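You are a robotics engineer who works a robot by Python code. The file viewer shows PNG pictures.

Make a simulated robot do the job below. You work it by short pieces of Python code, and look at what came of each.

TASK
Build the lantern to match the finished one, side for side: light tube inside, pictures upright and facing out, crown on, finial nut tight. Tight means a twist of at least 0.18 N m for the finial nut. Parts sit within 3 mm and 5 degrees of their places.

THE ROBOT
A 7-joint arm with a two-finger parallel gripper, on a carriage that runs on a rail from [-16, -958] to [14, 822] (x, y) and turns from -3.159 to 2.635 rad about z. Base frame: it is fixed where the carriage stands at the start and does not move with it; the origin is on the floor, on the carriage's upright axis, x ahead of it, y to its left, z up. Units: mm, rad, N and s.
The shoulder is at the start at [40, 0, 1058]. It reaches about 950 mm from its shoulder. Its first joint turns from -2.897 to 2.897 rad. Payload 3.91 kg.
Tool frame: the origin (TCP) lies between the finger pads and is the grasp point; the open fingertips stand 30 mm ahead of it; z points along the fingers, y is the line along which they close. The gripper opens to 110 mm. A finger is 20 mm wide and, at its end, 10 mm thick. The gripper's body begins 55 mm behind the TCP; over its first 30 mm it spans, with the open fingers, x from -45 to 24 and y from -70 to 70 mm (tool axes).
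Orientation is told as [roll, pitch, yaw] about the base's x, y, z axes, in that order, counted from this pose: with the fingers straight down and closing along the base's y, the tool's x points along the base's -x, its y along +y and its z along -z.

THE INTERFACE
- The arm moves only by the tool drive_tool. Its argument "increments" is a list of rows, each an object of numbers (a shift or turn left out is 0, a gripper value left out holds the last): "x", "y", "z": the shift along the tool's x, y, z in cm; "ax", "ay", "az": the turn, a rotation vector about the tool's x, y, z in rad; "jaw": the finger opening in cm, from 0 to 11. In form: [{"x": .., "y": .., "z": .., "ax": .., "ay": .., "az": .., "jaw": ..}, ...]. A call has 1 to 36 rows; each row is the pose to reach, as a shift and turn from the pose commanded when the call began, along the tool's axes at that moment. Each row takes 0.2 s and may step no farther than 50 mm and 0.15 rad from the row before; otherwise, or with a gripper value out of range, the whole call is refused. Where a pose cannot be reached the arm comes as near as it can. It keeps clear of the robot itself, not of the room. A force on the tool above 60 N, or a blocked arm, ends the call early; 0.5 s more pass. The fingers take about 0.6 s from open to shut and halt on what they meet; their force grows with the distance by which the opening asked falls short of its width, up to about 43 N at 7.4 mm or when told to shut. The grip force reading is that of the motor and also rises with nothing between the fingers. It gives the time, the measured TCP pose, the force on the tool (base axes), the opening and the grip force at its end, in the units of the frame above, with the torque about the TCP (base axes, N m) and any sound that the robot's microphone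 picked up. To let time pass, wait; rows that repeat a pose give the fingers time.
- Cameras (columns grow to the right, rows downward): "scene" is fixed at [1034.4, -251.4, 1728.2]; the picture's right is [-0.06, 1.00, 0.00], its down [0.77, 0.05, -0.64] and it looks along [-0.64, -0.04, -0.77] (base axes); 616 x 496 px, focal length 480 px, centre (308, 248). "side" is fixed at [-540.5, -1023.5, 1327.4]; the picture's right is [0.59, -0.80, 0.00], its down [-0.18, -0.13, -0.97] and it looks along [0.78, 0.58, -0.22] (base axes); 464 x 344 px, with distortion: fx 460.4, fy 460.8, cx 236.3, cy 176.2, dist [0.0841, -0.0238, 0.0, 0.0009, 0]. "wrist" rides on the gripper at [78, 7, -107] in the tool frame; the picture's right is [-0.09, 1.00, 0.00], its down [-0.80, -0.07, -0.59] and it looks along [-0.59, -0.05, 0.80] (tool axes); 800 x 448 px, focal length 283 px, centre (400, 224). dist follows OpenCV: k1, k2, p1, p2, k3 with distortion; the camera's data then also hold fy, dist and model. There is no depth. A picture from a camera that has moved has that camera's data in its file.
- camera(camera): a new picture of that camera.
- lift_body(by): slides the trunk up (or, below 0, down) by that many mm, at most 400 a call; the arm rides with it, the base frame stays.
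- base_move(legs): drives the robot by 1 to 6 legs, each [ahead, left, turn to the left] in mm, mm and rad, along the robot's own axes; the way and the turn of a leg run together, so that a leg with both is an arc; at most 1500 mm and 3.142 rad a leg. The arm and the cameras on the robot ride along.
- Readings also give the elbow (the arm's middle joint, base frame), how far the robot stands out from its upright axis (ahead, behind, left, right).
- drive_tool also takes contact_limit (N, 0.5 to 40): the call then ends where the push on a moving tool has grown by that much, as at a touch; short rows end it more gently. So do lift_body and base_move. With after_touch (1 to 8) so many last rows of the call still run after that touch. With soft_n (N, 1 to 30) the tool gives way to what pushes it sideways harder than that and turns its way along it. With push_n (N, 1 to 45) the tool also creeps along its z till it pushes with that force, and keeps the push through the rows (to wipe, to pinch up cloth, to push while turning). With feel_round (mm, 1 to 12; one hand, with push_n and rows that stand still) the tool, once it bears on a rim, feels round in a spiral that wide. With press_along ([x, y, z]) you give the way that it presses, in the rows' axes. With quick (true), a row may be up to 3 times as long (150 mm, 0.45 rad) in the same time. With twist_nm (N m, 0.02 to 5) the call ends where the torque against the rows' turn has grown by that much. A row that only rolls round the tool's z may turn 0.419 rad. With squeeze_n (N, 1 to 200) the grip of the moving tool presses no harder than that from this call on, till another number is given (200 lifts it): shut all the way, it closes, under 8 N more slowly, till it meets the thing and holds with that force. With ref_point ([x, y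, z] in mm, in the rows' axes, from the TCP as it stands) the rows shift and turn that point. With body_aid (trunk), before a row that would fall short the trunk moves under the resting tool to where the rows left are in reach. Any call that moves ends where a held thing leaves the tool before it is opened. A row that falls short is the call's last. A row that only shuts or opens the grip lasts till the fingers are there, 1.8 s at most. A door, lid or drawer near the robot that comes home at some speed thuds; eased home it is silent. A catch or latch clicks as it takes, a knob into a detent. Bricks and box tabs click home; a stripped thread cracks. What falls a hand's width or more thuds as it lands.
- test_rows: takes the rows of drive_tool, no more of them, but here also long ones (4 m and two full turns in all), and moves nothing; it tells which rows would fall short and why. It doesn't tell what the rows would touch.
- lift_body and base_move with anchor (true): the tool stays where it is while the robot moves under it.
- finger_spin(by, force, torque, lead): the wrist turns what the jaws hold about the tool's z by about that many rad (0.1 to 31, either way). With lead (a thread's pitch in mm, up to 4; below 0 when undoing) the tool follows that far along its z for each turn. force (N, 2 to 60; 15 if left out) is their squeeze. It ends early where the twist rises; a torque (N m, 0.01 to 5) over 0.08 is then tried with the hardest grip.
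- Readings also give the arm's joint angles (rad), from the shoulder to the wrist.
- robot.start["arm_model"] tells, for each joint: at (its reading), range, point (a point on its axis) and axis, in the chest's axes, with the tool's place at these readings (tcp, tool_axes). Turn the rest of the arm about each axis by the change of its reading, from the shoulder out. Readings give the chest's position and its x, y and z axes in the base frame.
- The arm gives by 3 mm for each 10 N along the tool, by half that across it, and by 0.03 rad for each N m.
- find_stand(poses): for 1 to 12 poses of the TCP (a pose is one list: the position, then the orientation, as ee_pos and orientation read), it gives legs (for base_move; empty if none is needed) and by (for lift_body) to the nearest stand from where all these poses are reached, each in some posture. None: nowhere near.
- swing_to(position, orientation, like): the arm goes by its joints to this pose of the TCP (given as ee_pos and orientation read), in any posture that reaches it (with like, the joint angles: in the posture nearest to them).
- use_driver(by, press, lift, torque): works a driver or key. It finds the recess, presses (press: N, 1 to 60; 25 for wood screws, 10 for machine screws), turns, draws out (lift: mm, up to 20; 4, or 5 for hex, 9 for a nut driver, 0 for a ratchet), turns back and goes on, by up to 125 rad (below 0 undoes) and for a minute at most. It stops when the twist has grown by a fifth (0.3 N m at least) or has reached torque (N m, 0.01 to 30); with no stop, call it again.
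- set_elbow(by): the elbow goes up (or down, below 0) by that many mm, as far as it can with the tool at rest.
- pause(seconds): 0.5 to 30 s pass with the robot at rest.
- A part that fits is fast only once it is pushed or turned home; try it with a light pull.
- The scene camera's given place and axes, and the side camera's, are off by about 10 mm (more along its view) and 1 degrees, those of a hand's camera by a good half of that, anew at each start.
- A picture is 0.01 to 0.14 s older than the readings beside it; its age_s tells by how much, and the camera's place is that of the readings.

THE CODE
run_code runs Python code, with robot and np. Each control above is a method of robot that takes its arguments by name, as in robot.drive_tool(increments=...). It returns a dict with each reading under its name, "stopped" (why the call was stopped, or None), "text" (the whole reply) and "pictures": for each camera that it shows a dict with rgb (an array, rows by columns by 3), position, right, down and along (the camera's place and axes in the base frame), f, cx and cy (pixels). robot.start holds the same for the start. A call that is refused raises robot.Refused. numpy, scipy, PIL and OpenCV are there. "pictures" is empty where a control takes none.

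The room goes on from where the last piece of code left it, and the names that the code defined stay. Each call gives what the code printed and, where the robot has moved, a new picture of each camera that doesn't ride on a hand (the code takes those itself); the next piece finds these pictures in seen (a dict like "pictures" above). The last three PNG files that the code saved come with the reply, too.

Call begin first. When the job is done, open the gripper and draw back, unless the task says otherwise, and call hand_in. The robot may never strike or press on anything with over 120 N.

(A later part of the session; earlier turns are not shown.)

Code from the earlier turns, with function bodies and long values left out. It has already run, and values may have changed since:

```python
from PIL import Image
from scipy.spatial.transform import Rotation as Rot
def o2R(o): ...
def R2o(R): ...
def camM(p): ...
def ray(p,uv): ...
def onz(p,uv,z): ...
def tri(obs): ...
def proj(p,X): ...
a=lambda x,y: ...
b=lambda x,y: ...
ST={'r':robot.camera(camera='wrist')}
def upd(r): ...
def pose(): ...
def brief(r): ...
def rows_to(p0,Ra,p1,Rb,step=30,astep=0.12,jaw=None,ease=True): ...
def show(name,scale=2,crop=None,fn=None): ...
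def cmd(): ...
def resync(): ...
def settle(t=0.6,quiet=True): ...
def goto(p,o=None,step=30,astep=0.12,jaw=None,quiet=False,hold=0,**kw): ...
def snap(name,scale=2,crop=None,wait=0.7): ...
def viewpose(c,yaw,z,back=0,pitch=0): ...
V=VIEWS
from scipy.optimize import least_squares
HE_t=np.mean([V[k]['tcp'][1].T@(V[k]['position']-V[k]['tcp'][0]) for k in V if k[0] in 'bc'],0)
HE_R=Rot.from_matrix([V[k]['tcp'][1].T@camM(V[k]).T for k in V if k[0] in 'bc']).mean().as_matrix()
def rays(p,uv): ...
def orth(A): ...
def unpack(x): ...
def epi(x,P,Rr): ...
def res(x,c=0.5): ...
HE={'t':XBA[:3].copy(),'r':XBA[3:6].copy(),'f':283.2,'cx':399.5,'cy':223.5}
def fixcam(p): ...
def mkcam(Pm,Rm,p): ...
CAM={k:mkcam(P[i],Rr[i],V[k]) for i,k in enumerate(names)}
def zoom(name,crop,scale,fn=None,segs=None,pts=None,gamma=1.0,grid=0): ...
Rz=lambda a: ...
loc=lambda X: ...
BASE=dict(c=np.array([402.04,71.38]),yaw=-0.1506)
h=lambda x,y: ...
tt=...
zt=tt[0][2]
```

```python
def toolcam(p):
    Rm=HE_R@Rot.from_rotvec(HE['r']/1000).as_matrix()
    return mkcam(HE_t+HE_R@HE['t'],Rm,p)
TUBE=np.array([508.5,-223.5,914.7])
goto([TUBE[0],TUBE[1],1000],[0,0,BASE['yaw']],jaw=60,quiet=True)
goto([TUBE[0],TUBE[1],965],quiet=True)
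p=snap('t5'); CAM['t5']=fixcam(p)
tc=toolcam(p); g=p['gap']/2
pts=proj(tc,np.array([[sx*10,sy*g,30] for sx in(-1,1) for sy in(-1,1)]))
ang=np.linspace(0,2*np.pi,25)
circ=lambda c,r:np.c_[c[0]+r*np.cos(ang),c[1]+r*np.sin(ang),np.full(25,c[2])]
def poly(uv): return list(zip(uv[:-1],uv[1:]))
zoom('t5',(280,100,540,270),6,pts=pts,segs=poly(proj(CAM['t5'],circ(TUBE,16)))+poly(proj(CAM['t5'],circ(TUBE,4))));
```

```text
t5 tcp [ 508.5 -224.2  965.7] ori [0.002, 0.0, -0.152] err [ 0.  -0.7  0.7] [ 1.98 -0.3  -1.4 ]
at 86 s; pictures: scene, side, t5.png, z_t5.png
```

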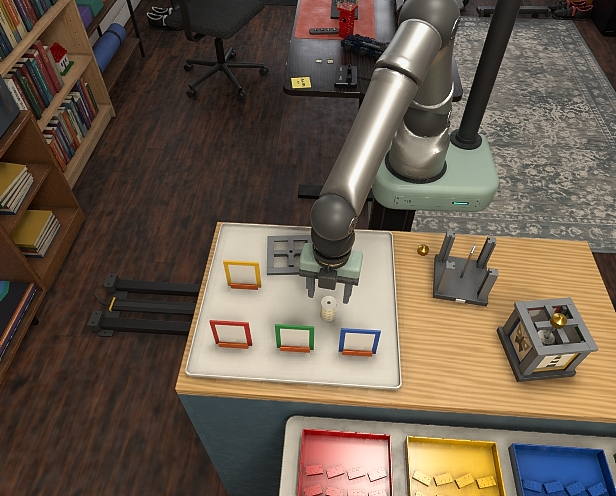

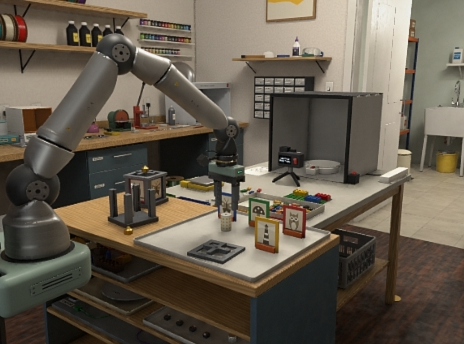

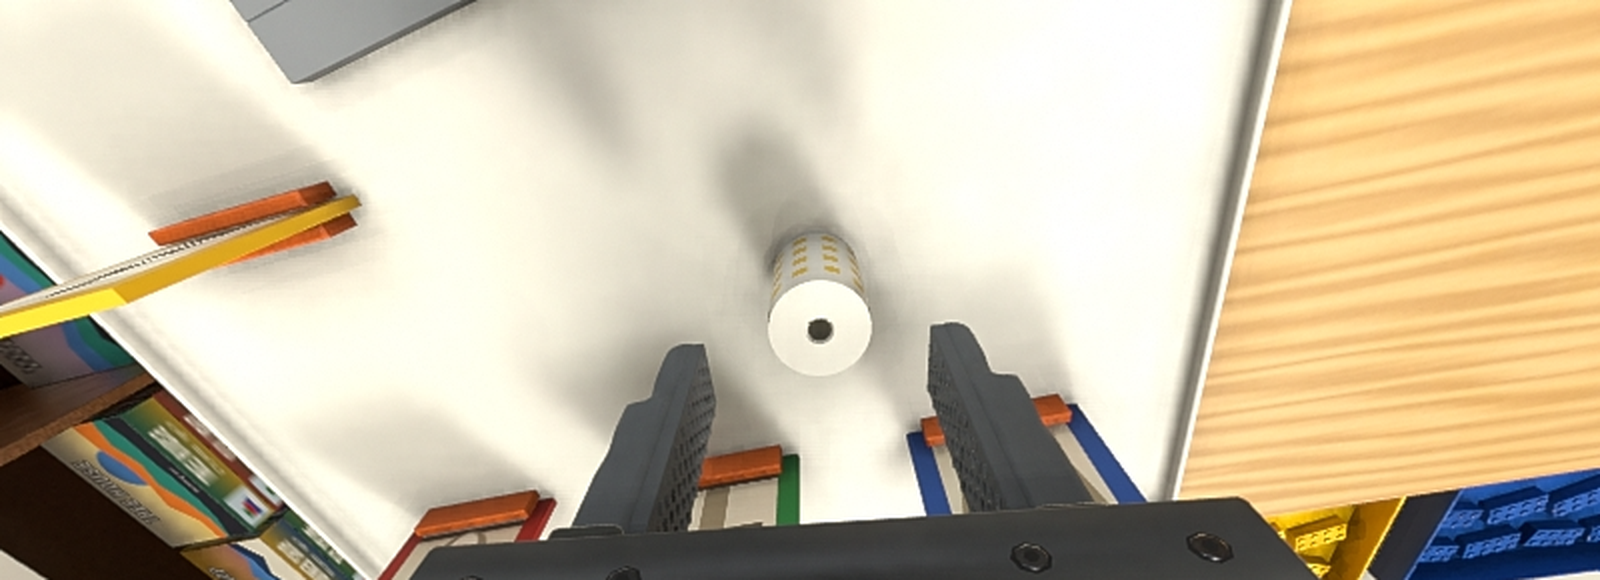

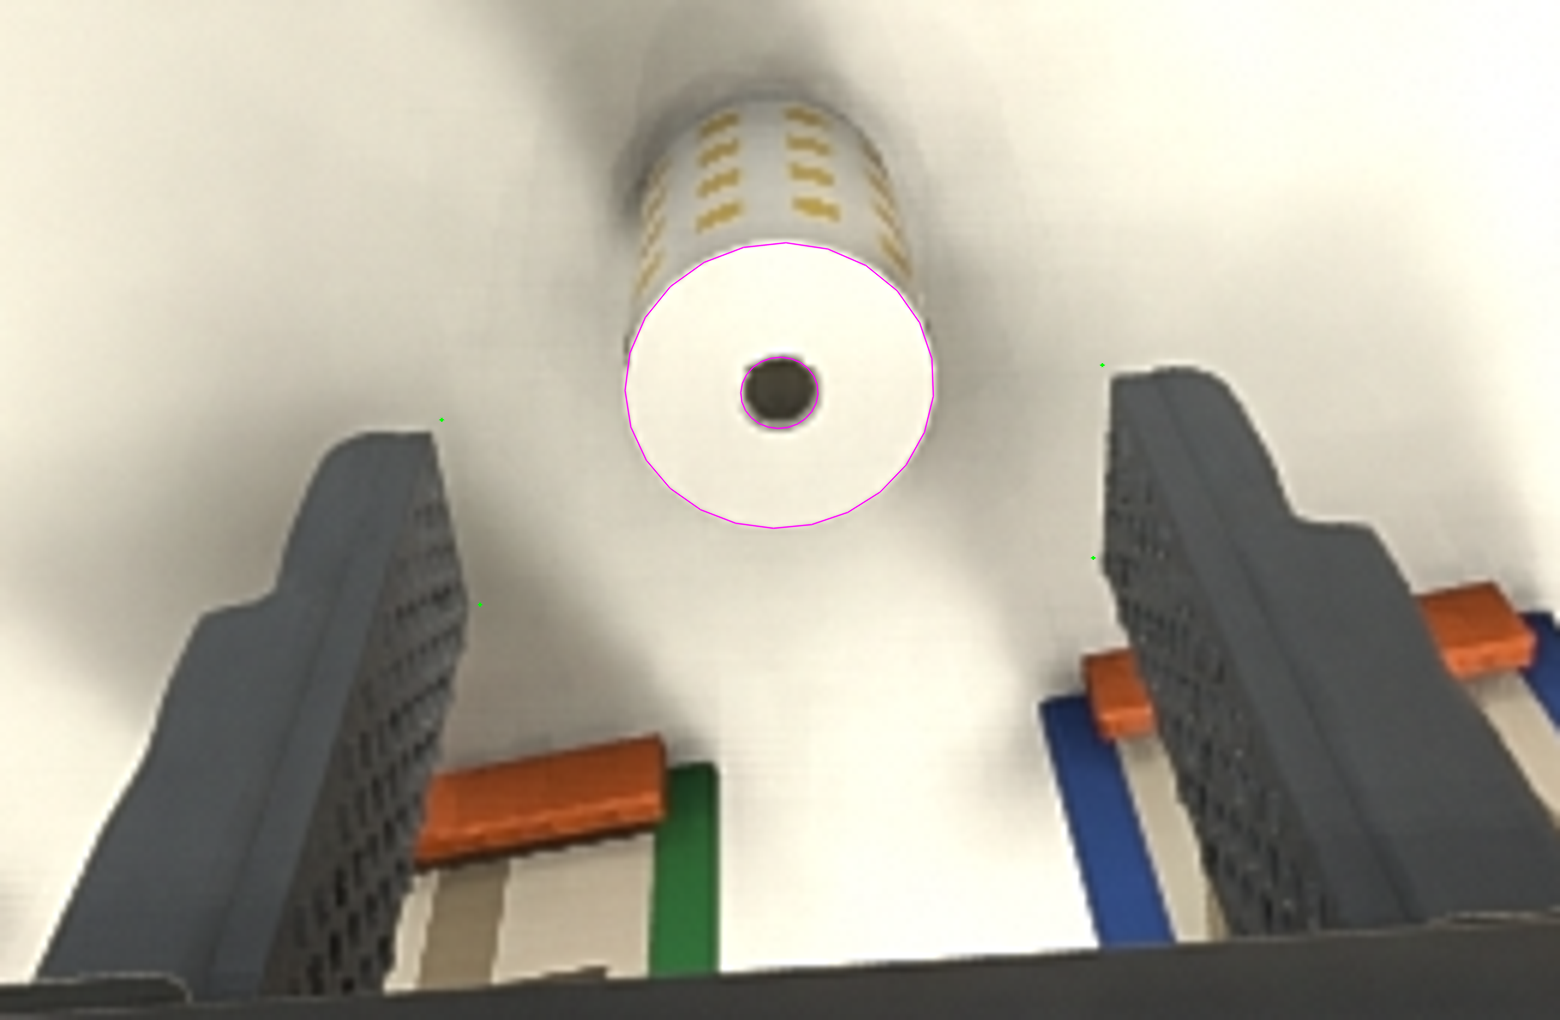

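```python
def grip(jaw,n=3,**kw):
    r=upd(robot.drive_tool(increments=[{'jaw':jaw/10}]*n,**kw)); brief(r); return r
goto([TUBE[0],TUBE[1],927],step=12,jaw=48,hold=2)
grip(0,squeeze_n=18)
p=snap('t6'); CAM['t6']=fixcam(p)
goto([TUBE[0],TUBE[1],1000],step=15,hold=1)
p=snap('t7'); CAM['t7']=fixcam(p)
zoom('t6',(300,110,520,270),5);z7=zoom('t7',(300,110,520,270),5);
```

```text
t 87.9 pos [508.0, -223.6, 926.0] ori [0.002, 0.0, -0.152] F [-0.3, 0.4, 0.3] T [-0.01, -0.01, -0.01] gap 47.9 gf 0.1 stop None
t 89.7 pos [507.9, -223.6, 926.0] ori [0.002, 0.0, -0.152] F [-0.8, 0.5, -0.1] T [-0.02, 0.02, 0.02] gap 29.6 gf 15.7 stop None
t6 tcp [ 507.9 -223.6  926. ] ori [0.002, 0.0, -0.152] err [-0.6 -0.1 -1. ] [ 1.98 -0.3  -1.4 ]
t 92.3 pos [508.3, -224.2, 999.4] ori [0.002, 0.002, -0.152] F [0.8, -0.1, -0.3] T [0.03, 0.0, 0.01] gap 29.6 gf 15.4 stop None
t7 tcp [ 508.4 -224.1  999.3] ori [0.002, 0.0, -0.152] err [-0.1 -0.6 -0.7] [ 1.98 -0.3  -1.4 ]
at 93 s; pictures: scene, side, t7.png, z_t6.png, z_t7.png
```

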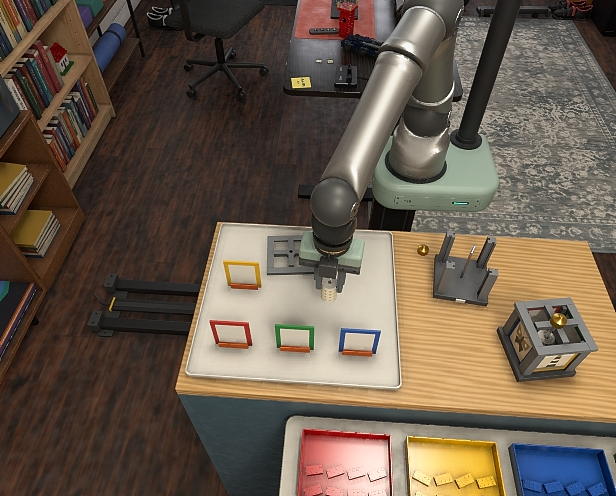

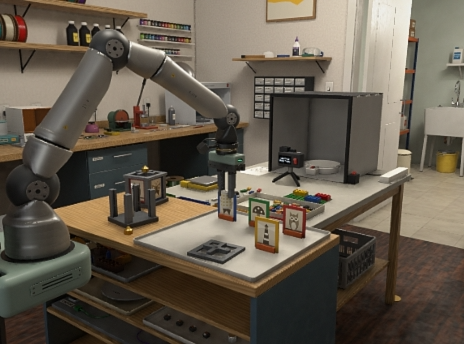

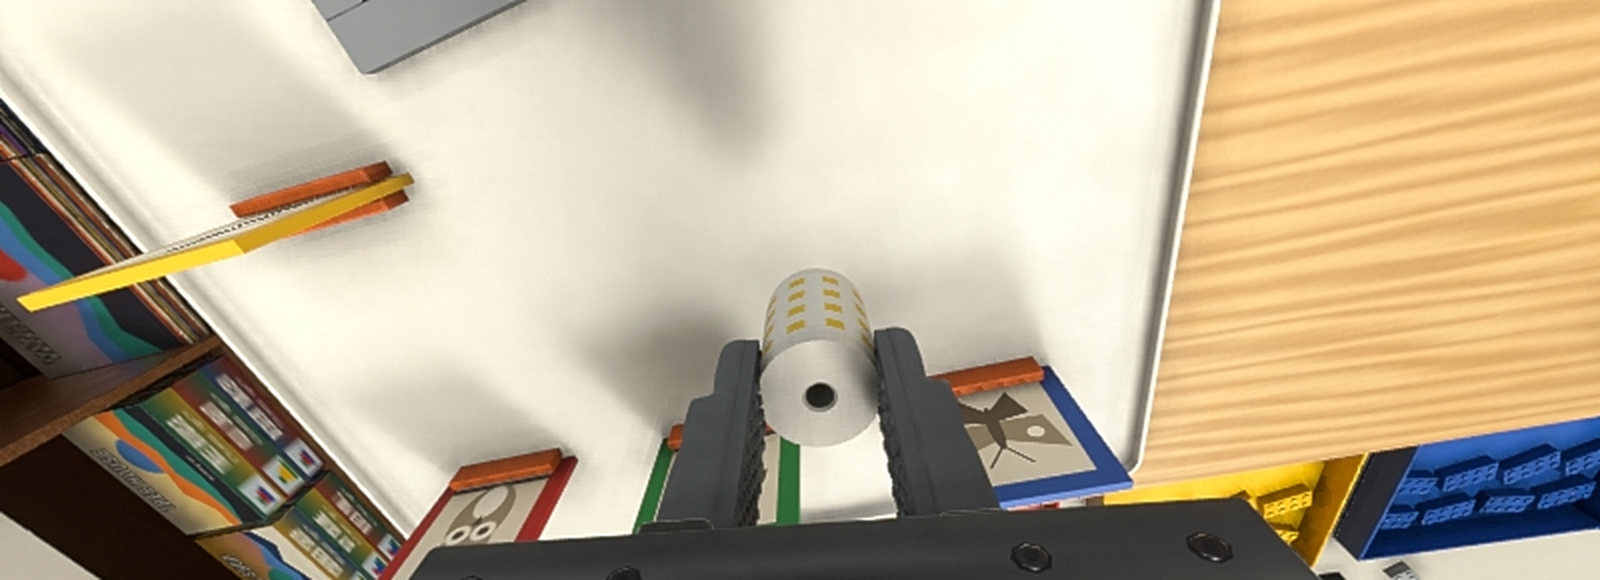

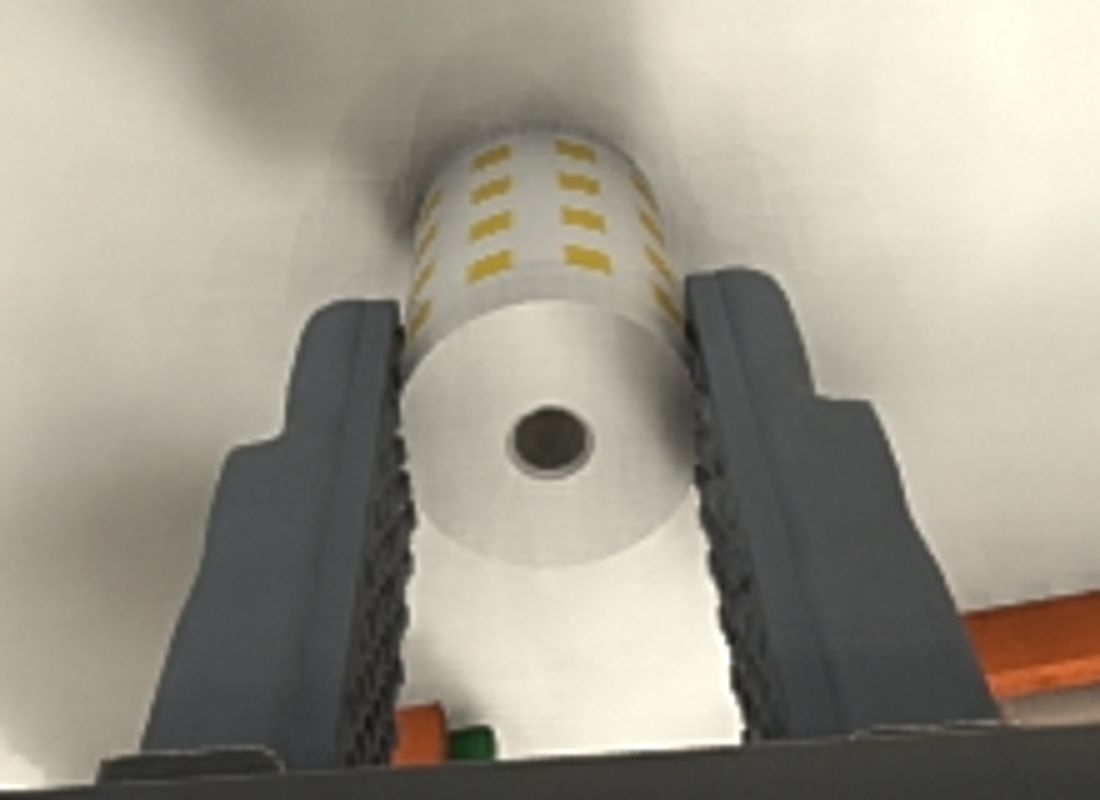

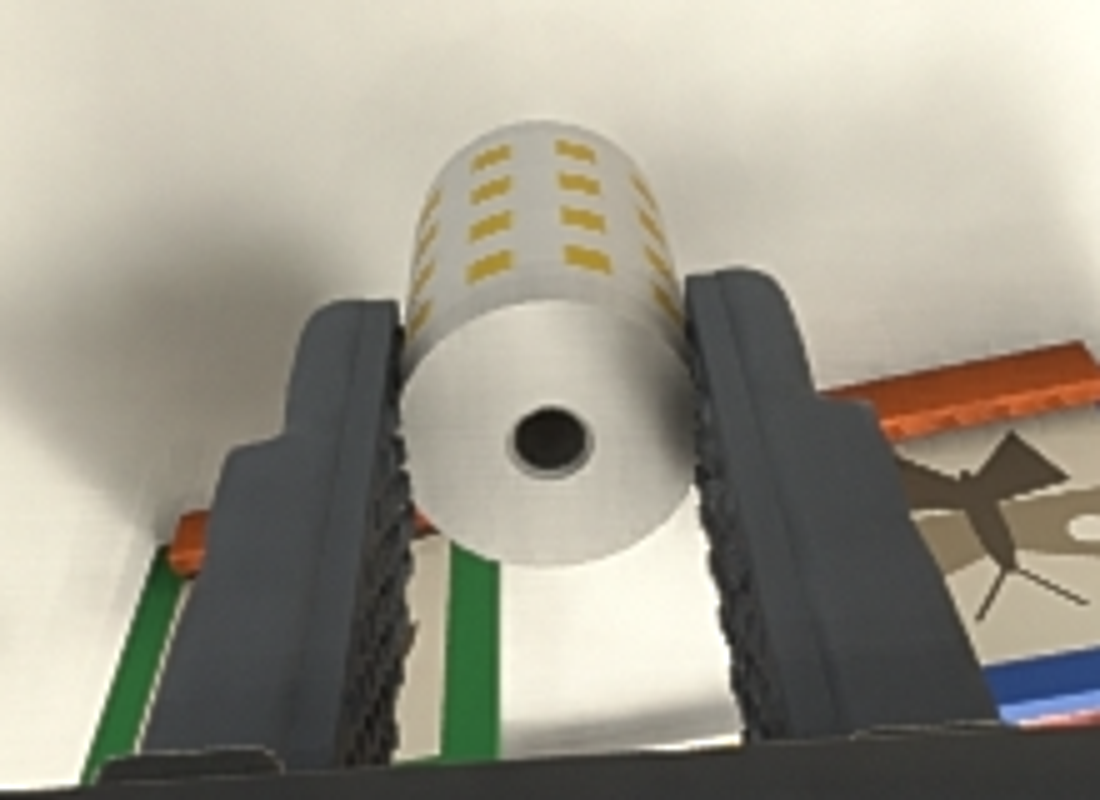

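```python
from scipy.ndimage import map_coordinates,gaussian_filter
DIM=dict(o=51.4,i=34.1,s0=41.9,s1=47.6,sd=38.2,top=969.0,pl=881.0,ph=56.3,rod=990.2)
def base_edges(D):
    E=[]
    o,i,s0,s1,sd,top,pl,ph=[D[k] for k in('o','i','s0','s1','sd','top','pl','ph')]
    out=[(o,o),(o,i),(s1,i),(s1,sd),(s0,sd),(s0,i),(i,i),(i,s0),(sd,s0),(sd,s1),(i,s1),(i,o),(o,o)]
    for sx in(1,-1):
        for sy in(1,-1):
            for a_,b_ in zip(out[:-1],out[1:]): E.append(((sx*a_[0],sy*a_[1],top),(sx*b_[0],sy*b_[1],top),'top'))
            for a_ in [(o,o),(o,i),(i,i),(i,o)]: E.append(((sx*a_[0],sy*a_[1],pl),(sx*a_[0],sy*a_[1],top),'vert'))
    q=[(ph,ph),(ph,-ph),(-ph,-ph),(-ph,ph),(ph,ph)]
    for a_,b_ in zip(q[:-1],q[1:]): E.append(((*a_,pl),(*b_,pl),'plate'))
    return E
def base_boxes(D,e=0.4):
    B=[]
    for sx in(1,-1):
        for sy in(1,-1):
            for (x0,x1,y0,y1) in [(D['sd'],D['o'],D['sd'],D['o']),(D['i'],D['s0'],D['i'],D['s0']),(D['s1'],D['o'],D['i'],D['o']),(D['i'],D['o'],D['s1'],D['o'])]:
                xs=sorted([sx*x0,sx*x1]);ys=sorted([sy*y0,sy*y1])
                B.append(([xs[0]+e,ys[0]+e,D['pl']],[xs[1]-e,ys[1]-e,D['top']-e]))
    B.append(([-4,-4,D['pl']],[4,4,D['rod']+2]))
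    return B
def hidden(Cc,X,B):
    hid=np.zeros(len(X),bool); d=X-Cc; d=np.where(abs(d)<1e-9,1e-9,d)
    for lo,hi in B:
        t0=(np.array(lo)-Cc)/d;t1=(np.array(hi)-Cc)/d
        tn=np.minimum(t0,t1).max(1);tf=np.maximum(t0,t1).min(1)
        hid|=(tn<tf)&(tn<1)&(tf>0)
    return hid
def sample(E,counts=None):
    X=[];T=[];K=[];cn=[]
    for j,(a_,b_,k) in enumerate(E):
        a_=np.array(a_,float);b_=np.array(b_,float);L=np.linalg.norm(b_-a_)
        n=counts[j] if counts else max(1,int((L-2.5)/(1.5 if k=='top' else 5)))
        cn.append(n)
        m=min(1.5,L/2)/L if k=='top' else 0.05
        for f in (np.linspace(m,1-m,n) if n>1 else [0.5]): X.append(a_+f*(b_-a_));T.append((b_-a_)/L);K.append(k)
    return np.array(X),np.array(T),np.array(K),cn
def grip_boxes(gap):
    g=gap/2
    return [([-12,g-1,-60],[12,g+13,31]),([-12,-g-13,-60],[12,-g+1,31]),([-12,g-1,-60],[12,g+22,0]),([-12,-g-22,-60],[12,-g+1,0]),([-45,-72,-90],[25,72,-53])]
def edge_search(rgb,uv,nr,rng,tn=None):
    img=rgb.astype(float)
    ts=np.arange(-rng-1,rng+1.01,0.25)
    tg=np.c_[-nr[:,1],nr[:,0]]
    prof=0
    for w in(-0.7,0,0.7):
        pts=uv[:,None,:]+ts[None,:,None]*nr[:,None,:]+w*tg[:,None,:]
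        prof=prof+np.stack([map_coordinates(img[...,c],[pts[...,1],pts[...,0]],order=1,mode='nearest') for c in range(3)],-1)/3
    g=np.linalg.norm(prof[:,8:]-prof[:,:-8],axis=2); tt_=ts[4:-4]
    g=gaussian_filter(g,(0,1.5))
    sc=g*np.exp(-0.5*(tt_/(rng*0.9))**2)
    loc_=np.zeros_like(g,bool);loc_[:,1:-1]=(g[:,1:-1]>=g[:,:-2])&(g[:,1:-1]>=g[:,2:])
    k=np.argmax(sc*loc_,1);ii=np.arange(len(uv));k=np.clip(k,1,len(tt_)-2)
    a_,b_,c_=g[ii,k-1],g[ii,k],g[ii,k+1]
    off=tt_[k]+0.25*np.clip(0.5*(a_-c_)/(a_-2*b_+c_-1e-9),-1,1)
    return off,b_*loc_[ii,k]
def pert(cam,d,c0):
    dR=Rot.from_rotvec(np.array(d[3:])/1000).as_matrix()
    return mkcam(c0+dR@(cam['position']-c0)+d[:3],dR@camM(cam).T,cam)
def L2W(X,b): return X@Rz(b['yaw']).T+np.r_[b['c'],0]
def W2L(X,b): return (X-np.r_[b['c'],0])@Rz(b['yaw'])
def visible(cam,Xl,b,gap,held=(),extra=(),boxes=None):
    Xw=L2W(Xl,b); uv=proj(cam,Xw)
    ok=(uv[:,0]>4)&(uv[:,0]<795)&(uv[:,1]>4)&(uv[:,1]<300)
    ok&=~hidden(W2L(cam['position'],b),Xl,(base_boxes(DIM) if boxes is None else boxes)+list(extra))
    tc=toolcam(cam); Xt=((Xw-cam['position'])@camM(cam).T)@camM(tc)+tc['position']
    ok&=~hidden(tc['position'],Xt,grip_boxes(gap)+list(held))
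    return ok
def corresp(cam,Xw,Tw,rng,thr=18):
    uv=proj(cam,Xw);t=proj(cam,Xw+Tw)-uv;ln=np.linalg.norm(t,axis=1);t/=ln[:,None];nr=np.c_[-t[:,1],t[:,0]]
    off,st=edge_search(cam['rgb'],uv,nr,rng)
    return uv+off[:,None]*nr,nr,(st>thr)&(ln>0.1)
rob=lambda e,c:np.sign(e)*np.sqrt(np.log1p((e/c)**2))
# joint fit of sizes
keys=list(DIM)[:-1]; vs=['b0','b1','b2','b3','b4','c0','c1','c2','c3','c4','c5','c6','c7']
for k in vs: CAM[k]['cx']=399.5;CAM[k]['cy']=223.5
x=np.r_[[DIM[k] for k in keys],BASE['c'],BASE['yaw']*1000,np.zeros(6*len(vs))];nk=len(keys)
_,_,KK,cn=sample(base_edges(DIM))
c0=np.r_[BASE['c'],1140]
for rng in(2.5,1.5,1.2):
    D=dict(DIM,**dict(zip(keys,x[:nk])));b_=dict(c=x[nk:nk+2],yaw=x[nk+2]/1000)
    Xl,Tl,_,_=sample(base_edges(D),cn);obs=[]
    for j,k in enumerate(vs):
        cam=pert(CAM[k],x[nk+3+6*j:nk+9+6*j],CAM[k]['position'])
        ok=visible(cam,Xl,b_,110);q,nr,g=corresp(cam,L2W(Xl,b_),Tl@Rz(b_['yaw']).T,rng);ok&=g;obs.append((ok,q[ok],nr[ok]))
    def rs(x,raw=False):
        D=dict(DIM,**dict(zip(keys,x[:nk])));b_=dict(c=x[nk:nk+2],yaw=x[nk+2]/1000)
        Xw=L2W(sample(base_edges(D),cn)[0],b_);out=[]
        for j,k in enumerate(vs):
            cam=pert(CAM[k],x[nk+3+6*j:nk+9+6*j],CAM[k]['position']);ok,q,nr=obs[j]
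            out.append(((proj(cam,Xw[ok])-q)*nr).sum(1))
        e=np.concatenate(out)
        if raw: return e
        return np.r_[rob(e,0.4)*0.7,(x[nk+3:].reshape(-1,6)/np.array([.4,.4,.4,1,1,1])).ravel()]
    x=least_squares(rs,x,max_nfev=6).x;e=rs(x,True)
    print(dict(zip(keys,x[:nk].round(2))),x[nk:nk+3],len(e),np.median(abs(e)))
print(x[nk+3:].reshape(-1,6))
```

```text
{'o': np.float64(51.76), 'i': np.float64(34.09), 's0': np.float64(42.22), 's1': np.float64(47.63), 'sd': np.float64(38.08), 'top': np.float64(968.61), 'pl': np.float64(879.83), 'ph': np.float64(57.19)} [ 402.08   71.55 -151.86] 4377 0.17790904056138235
{'o': np.float64(51.78), 'i': np.float64(34.09), 's0': np.float64(42.3), 's1': np.float64(47.61), 'sd': np.float64(38.06), 'top': np.float64(968.54), 'pl': np.float64(879.51), 'ph': np.float64(57.34)} [ 402.04   71.54 -151.78] 4142 0.156823945280261
{'o': np.float64(51.78), 'i': np.float64(34.08), 's0': np.float64(42.32), 's1': np.float64(47.59), 'sd': np.float64(38.05), 'top': np.float64(968.52), 'pl': np.float64(879.1), 'ph': np.float64(57.53)} [ 402.02   71.54 -151.81] 3867 0.14717896023807833
[[-0.19  0.14 -0.01  0.06  0.23  0.26]
 [-0.15 -0.08  0.07  0.51 -0.03  0.7 ]
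 [-0.1  -0.03  0.05 -0.02  0.16 -0.26]
 [ 0.13 -0.08 -0.29 -0.29 -0.19 -0.36]
 [ 0.1  -0.26  0.33 -0.13 -0.16  0.43]
 [ 0.11 -0.24  0.31 -0.17 -0.3   0.57]
 [ 0.03  0.19 -0.06 -0.36 -0.72 -0.03]
 [-0.17  0.19  0.01 -0.24 -0.28  0.16]
 [ 0.21  0.15  0.21  0.35  0.49 -0.03]
 [-0.23  0.02 -0.26 -0.2   0.06  0.04]
 [-0.29 -0.28  0.16  0.17  0.06 -0.31]
 [ 0.11  0.23 -0.46  0.08 -0.06 -0.37]
 [ 0.43  0.06 -0.07 -0.33 -0.17 -0.42]]
at 93 s; pictures: none, as the robot has not moved
```

```python
DIM.update(o=51.75,i=34.1,s0=42.3,s1=47.6,sd=38.05,top=968.6,pl=880.3,ph=56.9)
BASE=dict(c=np.array([402.03,71.54]),yaw=-0.1518)
def cam2tcp(cam):
    tc=toolcam(cam); Rt=camM(cam).T@camM(tc); return cam['position']-Rt@tc['position'],Rt
def fitbase(name,held=(),extra=(),rngs=(4,2.5,1.5,1.2),draw=(280,0,560,270),scale=4.5,more=None):
    p=V[name];cam0=fixcam(p);d=np.zeros(6);c0=p['tcp'][0]
    E=base_edges(DIM);Xl,Tl,KK,_=sample(E);Xw=L2W(Xl,BASE);Tw=Tl@Rz(BASE['yaw']).T
    w=np.where(KK=='plate',0.3,1.0)
    for rng in rngs:
        cam=pert(cam0,d,c0);ok=visible(cam,Xl,BASE,p['gap'],held,extra);nv=ok.sum()
        q,nr,g=corresp(cam,Xw,Tw,rng);ok&=g
        f=lambda d:((proj(pert(cam0,d,c0),Xw[ok])-q[ok])*nr[ok]).sum(1)
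        o=least_squares(lambda d:np.r_[rob(f(d),0.25*rng+0.1)*0.7*w[ok],d/np.array([3,3,.7,1.5,1.5,10])],d);d=o.x
    cam=pert(cam0,d,c0);CAM[name]=cam;tp,tR=cam2tcp(cam)
    print(name,'fit n',ok.sum(),'of',nv,'med',np.median(abs(f(d))).round(2),'d',d,'| true-cmd',tp-ST['cp'],Rot.from_matrix(tR@ST['cR'].T).as_rotvec()*1000)
    if draw:
        segs=[tuple(proj(cam,L2W(np.array([a_,b_],float),BASE))) for a_,b_,k in E if k=='top']
        if more is not None: segs+=more(cam)
        zoom(name,draw,scale,segs=segs,gamma=0.8)
    return tp,tR
tc=toolcam(V['t7'])
ht=onz(tc,z7(550,441),11.7);print('hole in tool',ht)
# bottom rim: nearest point of the lower edge
print('bottom rim near point at z=57',onz(tc,z7(541,121),57.0))
goto([TUBE[0],TUBE[1],1075],step=20,quiet=True)
goto([*BASE['c'],1075],[0,0,BASE['yaw']],quiet=True)
goto([*BASE['c'],1056],step=10,quiet=True)
snap('t8')
HT=[([-17,-17,10],[17,17,58])]
tp,tR=fitbase('t8',HT)
```

```text
hole in tool [ 0.41 -0.02 11.7 ]
bottom rim near point at z=57 [17.53  1.22 57.  ]
t8 tcp [ 401.7   71.5 1053. ] ori [0.002, 0.0, -0.152] err [-0.33 -0.04 -3.  ] [ 1.98 -0.3  -0.2 ]
t8 fit n 209 of 275 med 0.11 d [ 0.32  0.43  0.27  0.43 -0.25  0.41] | true-cmd [-0.44  0.17 -1.88] [ 2.54 -1.25 -0.27]
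at 99 s; pictures: scene, side, t8.png, z_t8.png
```

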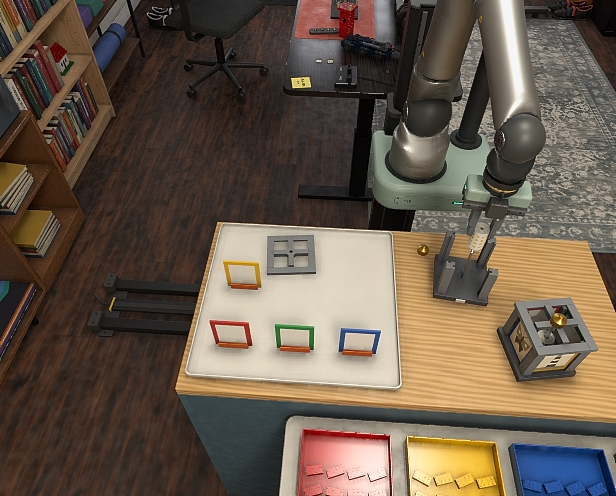

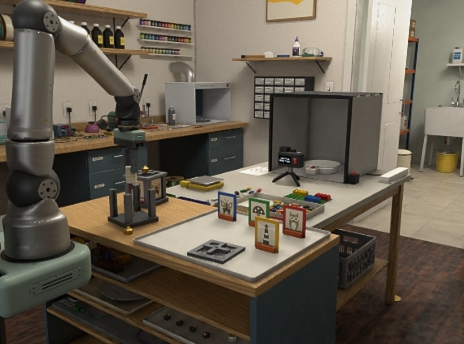

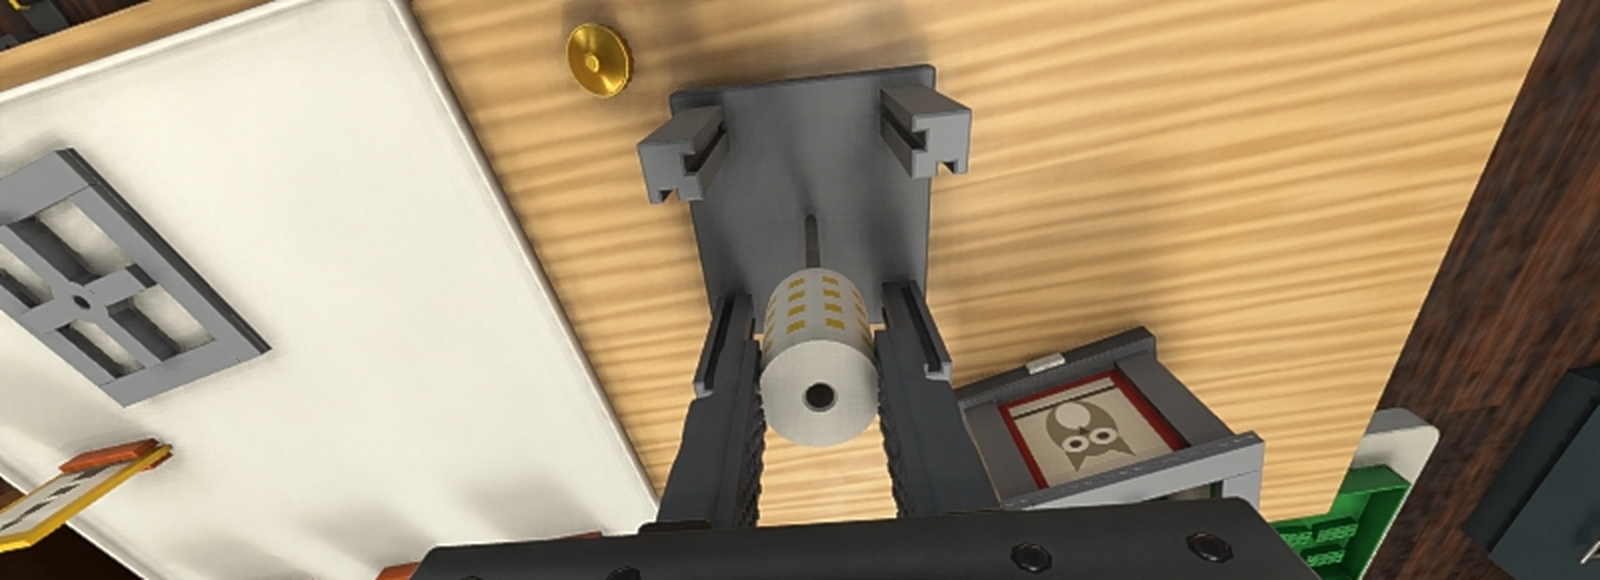

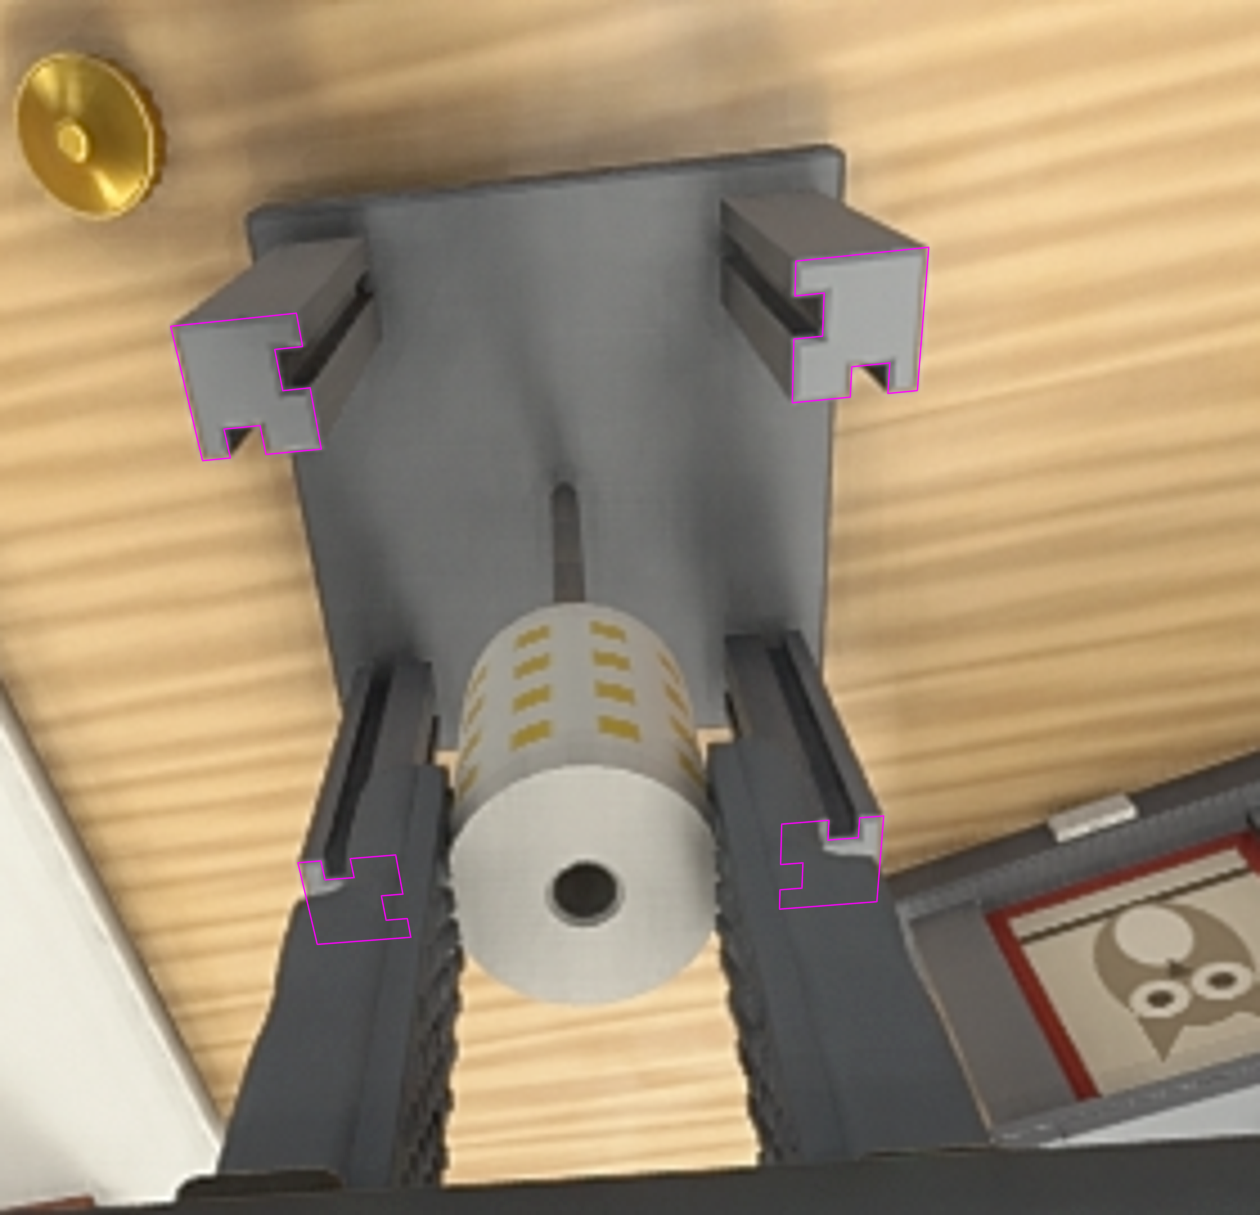

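```python
xy=BASE['c']+np.array([0.8,-0.35])
goto([*xy,1056],hold=1,quiet=True)
r=goto([*xy,1030],step=2,contact_limit=4)
if not r['stopped']:
    r=goto([*xy,985],step=4,contact_limit=4)
snap('t9');tp,tR=fitbase('t9',HT)
```

```text
t 103.2 pos [403.0, 69.9, 1031.0] ori [0.002, 0.0, -0.152] F [0.1, -0.9, -0.9] T [0.0, 0.0, 0.01] gap 29.6 gf 15.9 stop None
t 106.3 pos [403.5, 72.2, 983.7] ori [0.002, 0.0, -0.152] F [0.5, -0.4, 0.2] T [-0.04, 0.02, 0.04] gap 29.6 gf 15.9 stop None
t9 tcp [403.4  72.2 984. ] ori [0.002, 0.0, -0.152] err [ 0.57  1.01 -1.  ] [ 1.98 -0.3  -0.2 ]
t9 fit n 198 of 226 med 0.12 d [-0.48 -0.65  0.58  0.07 -0.04  1.24] | true-cmd [-0.43  0.25 -0.1 ] [ 1.83 -0.27  0.13]
at 107 s; pictures: scene, side, t9.png, z_t9.png
```

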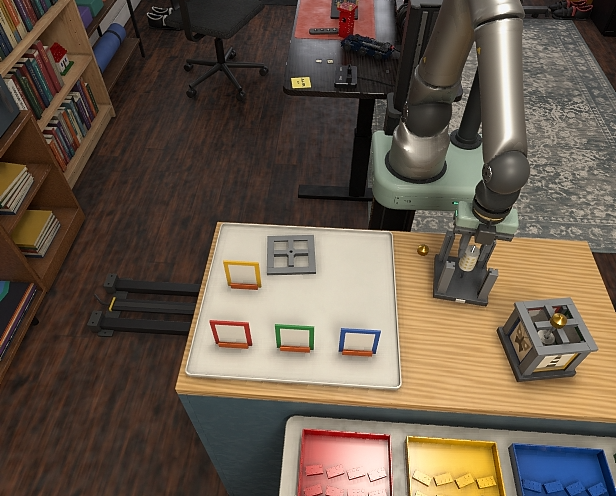

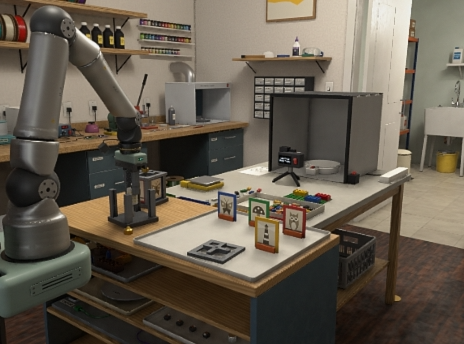

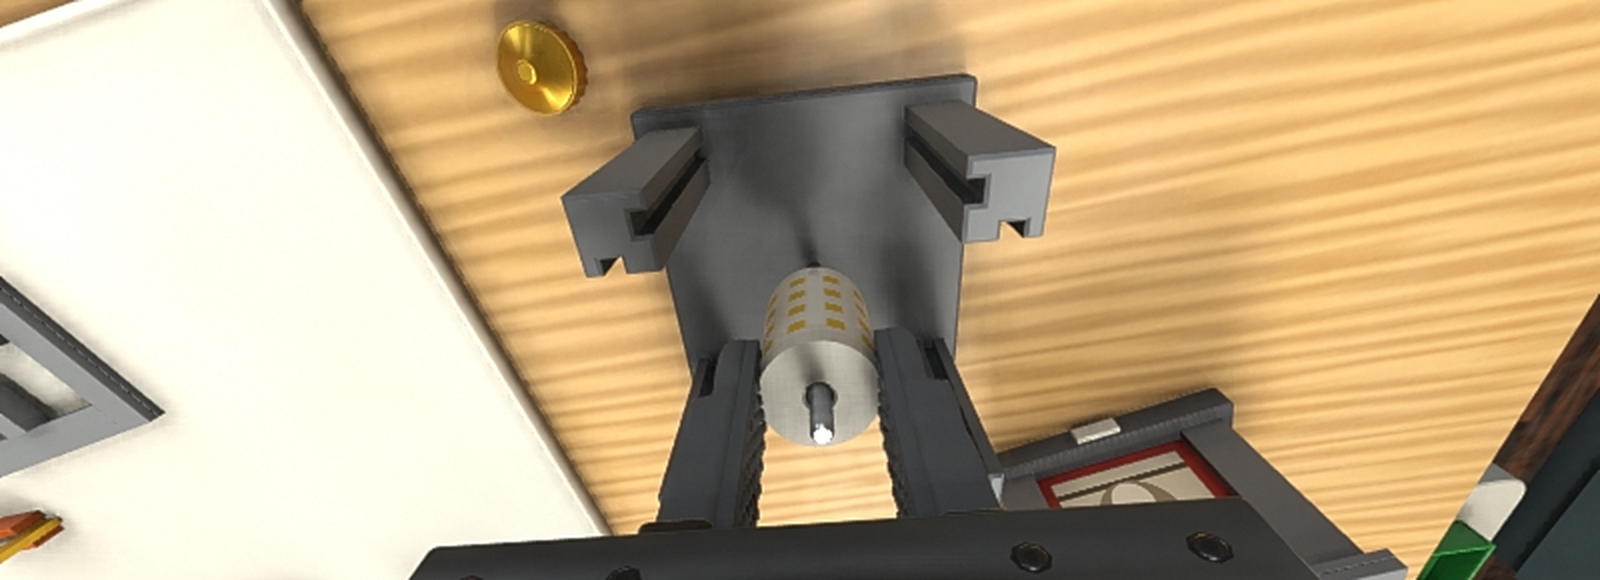

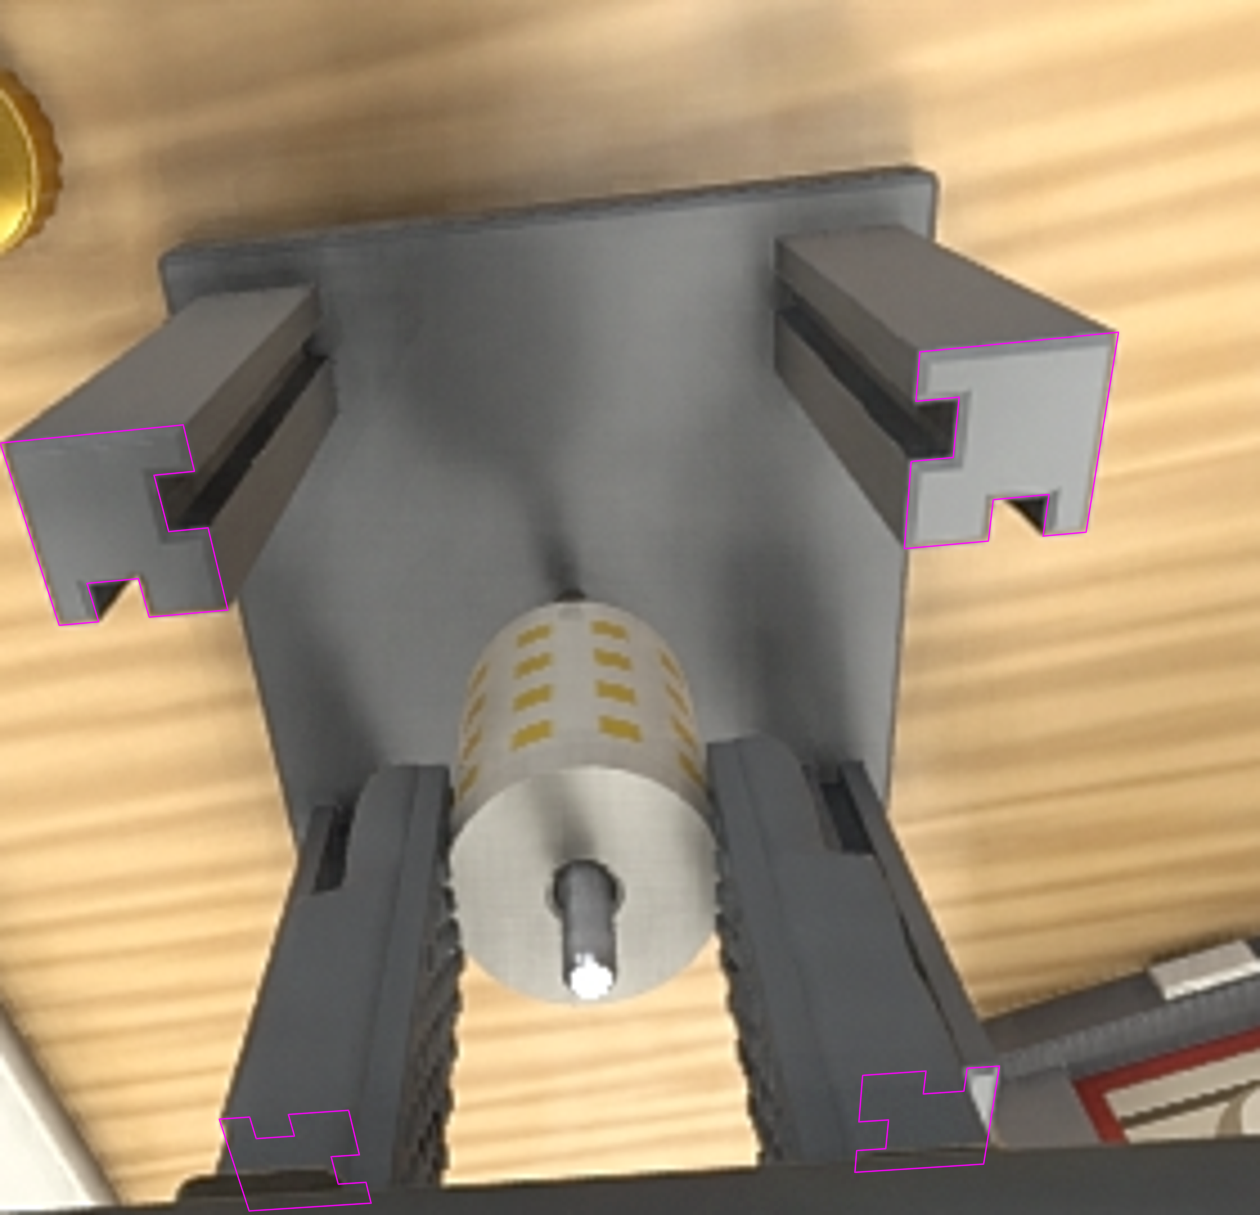

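```python
r=goto([*xy,948],step=5,contact_limit=4)
if not r['stopped']:
    r=goto([*xy,934],step=1,contact_limit=3)
r=settle(0.6,False)
snap('t10',wait=0);tp,tR=fitbase('t10',HT,draw=None);print(tp)
```

```text
t 109.3 pos [402.3, 70.6, 949.1] ori [0.002, 0.0, -0.152] F [-0.4, 2.4, 0.0] T [0.02, -0.01, 0.03] gap 29.6 gf 15.6 stop None
t: 110.8
ee_pos: [401.8, 70.7, 946.6]
orientation: [0.002, 0.0, -0.152]
force: [-0.6, 0.7, -0.6]
wrist_torque: [0.0, 0.01, 0.0]
finger_gap: 29.6
grip_force: 15.6
joint angles: [-0.093, 0.237, 0.11, 2.274, -0.042, 0.63, 0.384]
elbow: [164.5, 14.4, 1418.3]
joints allow a turn about the tool's z of: [3.665, -4.363]
trunk travel left (down, up): [-503.0, 87.0]
robot x, y, heading: [-1.5, -1.2, -0.001]
stands out: [456.0, 209.0, 1034.0, 1170.0]
chest position: [-1.2, 0.3, 1058.0]
chest axes: [[1.0, 0.0, 0.0], [0.0, 1.0, 0.0], [0.0, 0.0, 1.0]]
stopped in row 5: the force on the tool changed by as much as was asked; the commanded pose now lies on the row's line, as far along as the tool got
t 111.4 pos [401.8, 70.7, 946.6] ori [0.002, 0.0, -0.152] F [0.7, -0.6, -0.6] T [0.01, -0.02, 0.0] gap 29.6 gf 15.6 stop None
t10 tcp [401.8  70.7 946.6] ori [0.002, 0.0, -0.152] err [0. 0. 0.] [0. 0. 0.]
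t10 fit n 167 of 208 med 0.13 d [ 0.31  0.56 -0.19  0.26  0.77  0.25] | true-cmd [ 0.42  0.09 -0.26] [ 0.22 -0.39  0.03]
[402.22  70.79 946.34]
at 111 s; pictures: scene, side, t10.png
```

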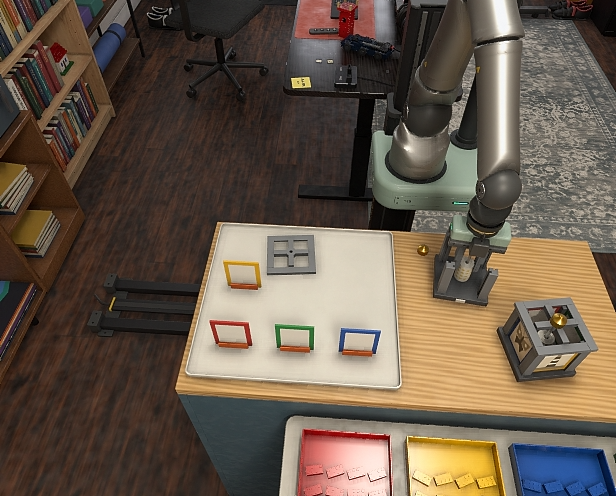

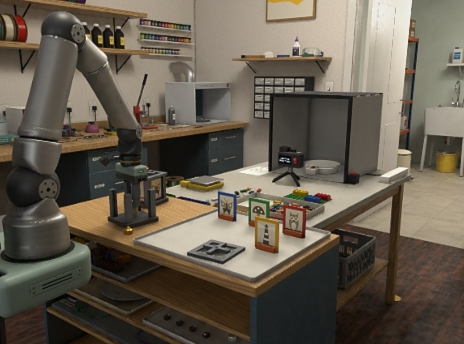

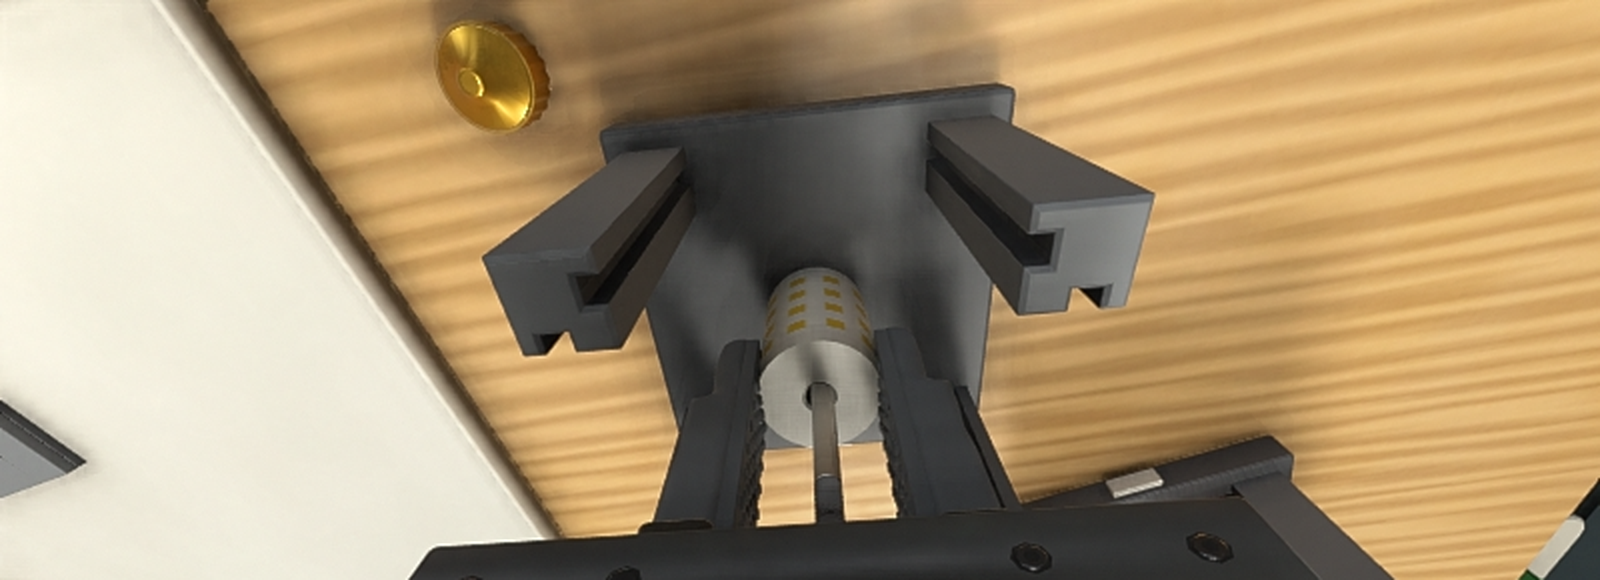

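```python
def short(r):
    t=r['text'].split('\n'); print(' | '.join(l for l in t if l.startswith(('stopped','sound','mean force','heard')) or 'click' in l or 'thud' in l))
_goto=goto
xy=np.array([402.2,71.4])
goto([*xy,946],[0,0,BASE['yaw']],hold=1)
r=goto([*xy,935],step=1,contact_limit=4)
r=settle(0.6,False);short(r)
snap('t11',wait=0);tp,tR=fitbase('t11',HT,draw=None);print(tp)
```

```text
t 111.9 pos [402.5, 71.0, 944.9] ori [0.002, 0.0, -0.152] F [-0.6, 0.2, 0.1] T [-0.02, -0.01, -0.02] gap 29.6 gf 15.6 stop None
t: 113.9
ee_pos: [401.9, 72.0, 941.5]
orientation: [0.002, 0.0, -0.152]
force: [0.0, -0.2, -0.7]
wrist_torque: [0.01, -0.03, 0.04]
finger_gap: 29.5
grip_force: 16.0
joint angles: [-0.096, 0.25, 0.108, 2.276, -0.045, 0.616, 0.391]
elbow: [169.1, 17.2, 1420.5]
joints allow a turn about the tool's z of: [3.665, -4.363]
trunk travel left (down, up): [-503.0, 87.0]
robot x, y, heading: [-1.5, -1.2, -0.001]
stands out: [457.0, 209.0, 1034.0, 1170.0]
chest position: [-1.2, 0.3, 1057.9]
chest axes: [[1.0, 0.0, 0.0], [0.0, 1.0, 0.0], [0.0, 0.0, 1.0]]
stopped in row 8: the force on the tool changed by as much as was asked; the commanded pose now lies on the row's line, as far along as the tool got
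t 114.5 pos [401.9, 72.1, 941.5] ori [0.0, 0.0, -0.152] F [0.3, -3.0, 0.1] T [-0.07, -0.01, 0.01] gap 29.5 gf 15.4 stop None
mean force: [0.48, -1.33, 0.03]
t11 tcp [401.9  72.1 941.5] ori [0.0, 0.0, -0.152] err [0.  0.1 0. ] [-1.98  0.3  -0.  ]
t11 fit n 171 of 212 med 0.11 d [ 0.41  0.15 -0.13 -0.15  1.09 -0.07] | true-cmd [ 0.53  0.48 -0.13] [-1.89 -0.6  -0.1 ]
[402.43  72.48 941.37]
at 115 s; pictures: scene, side, t11.png
```

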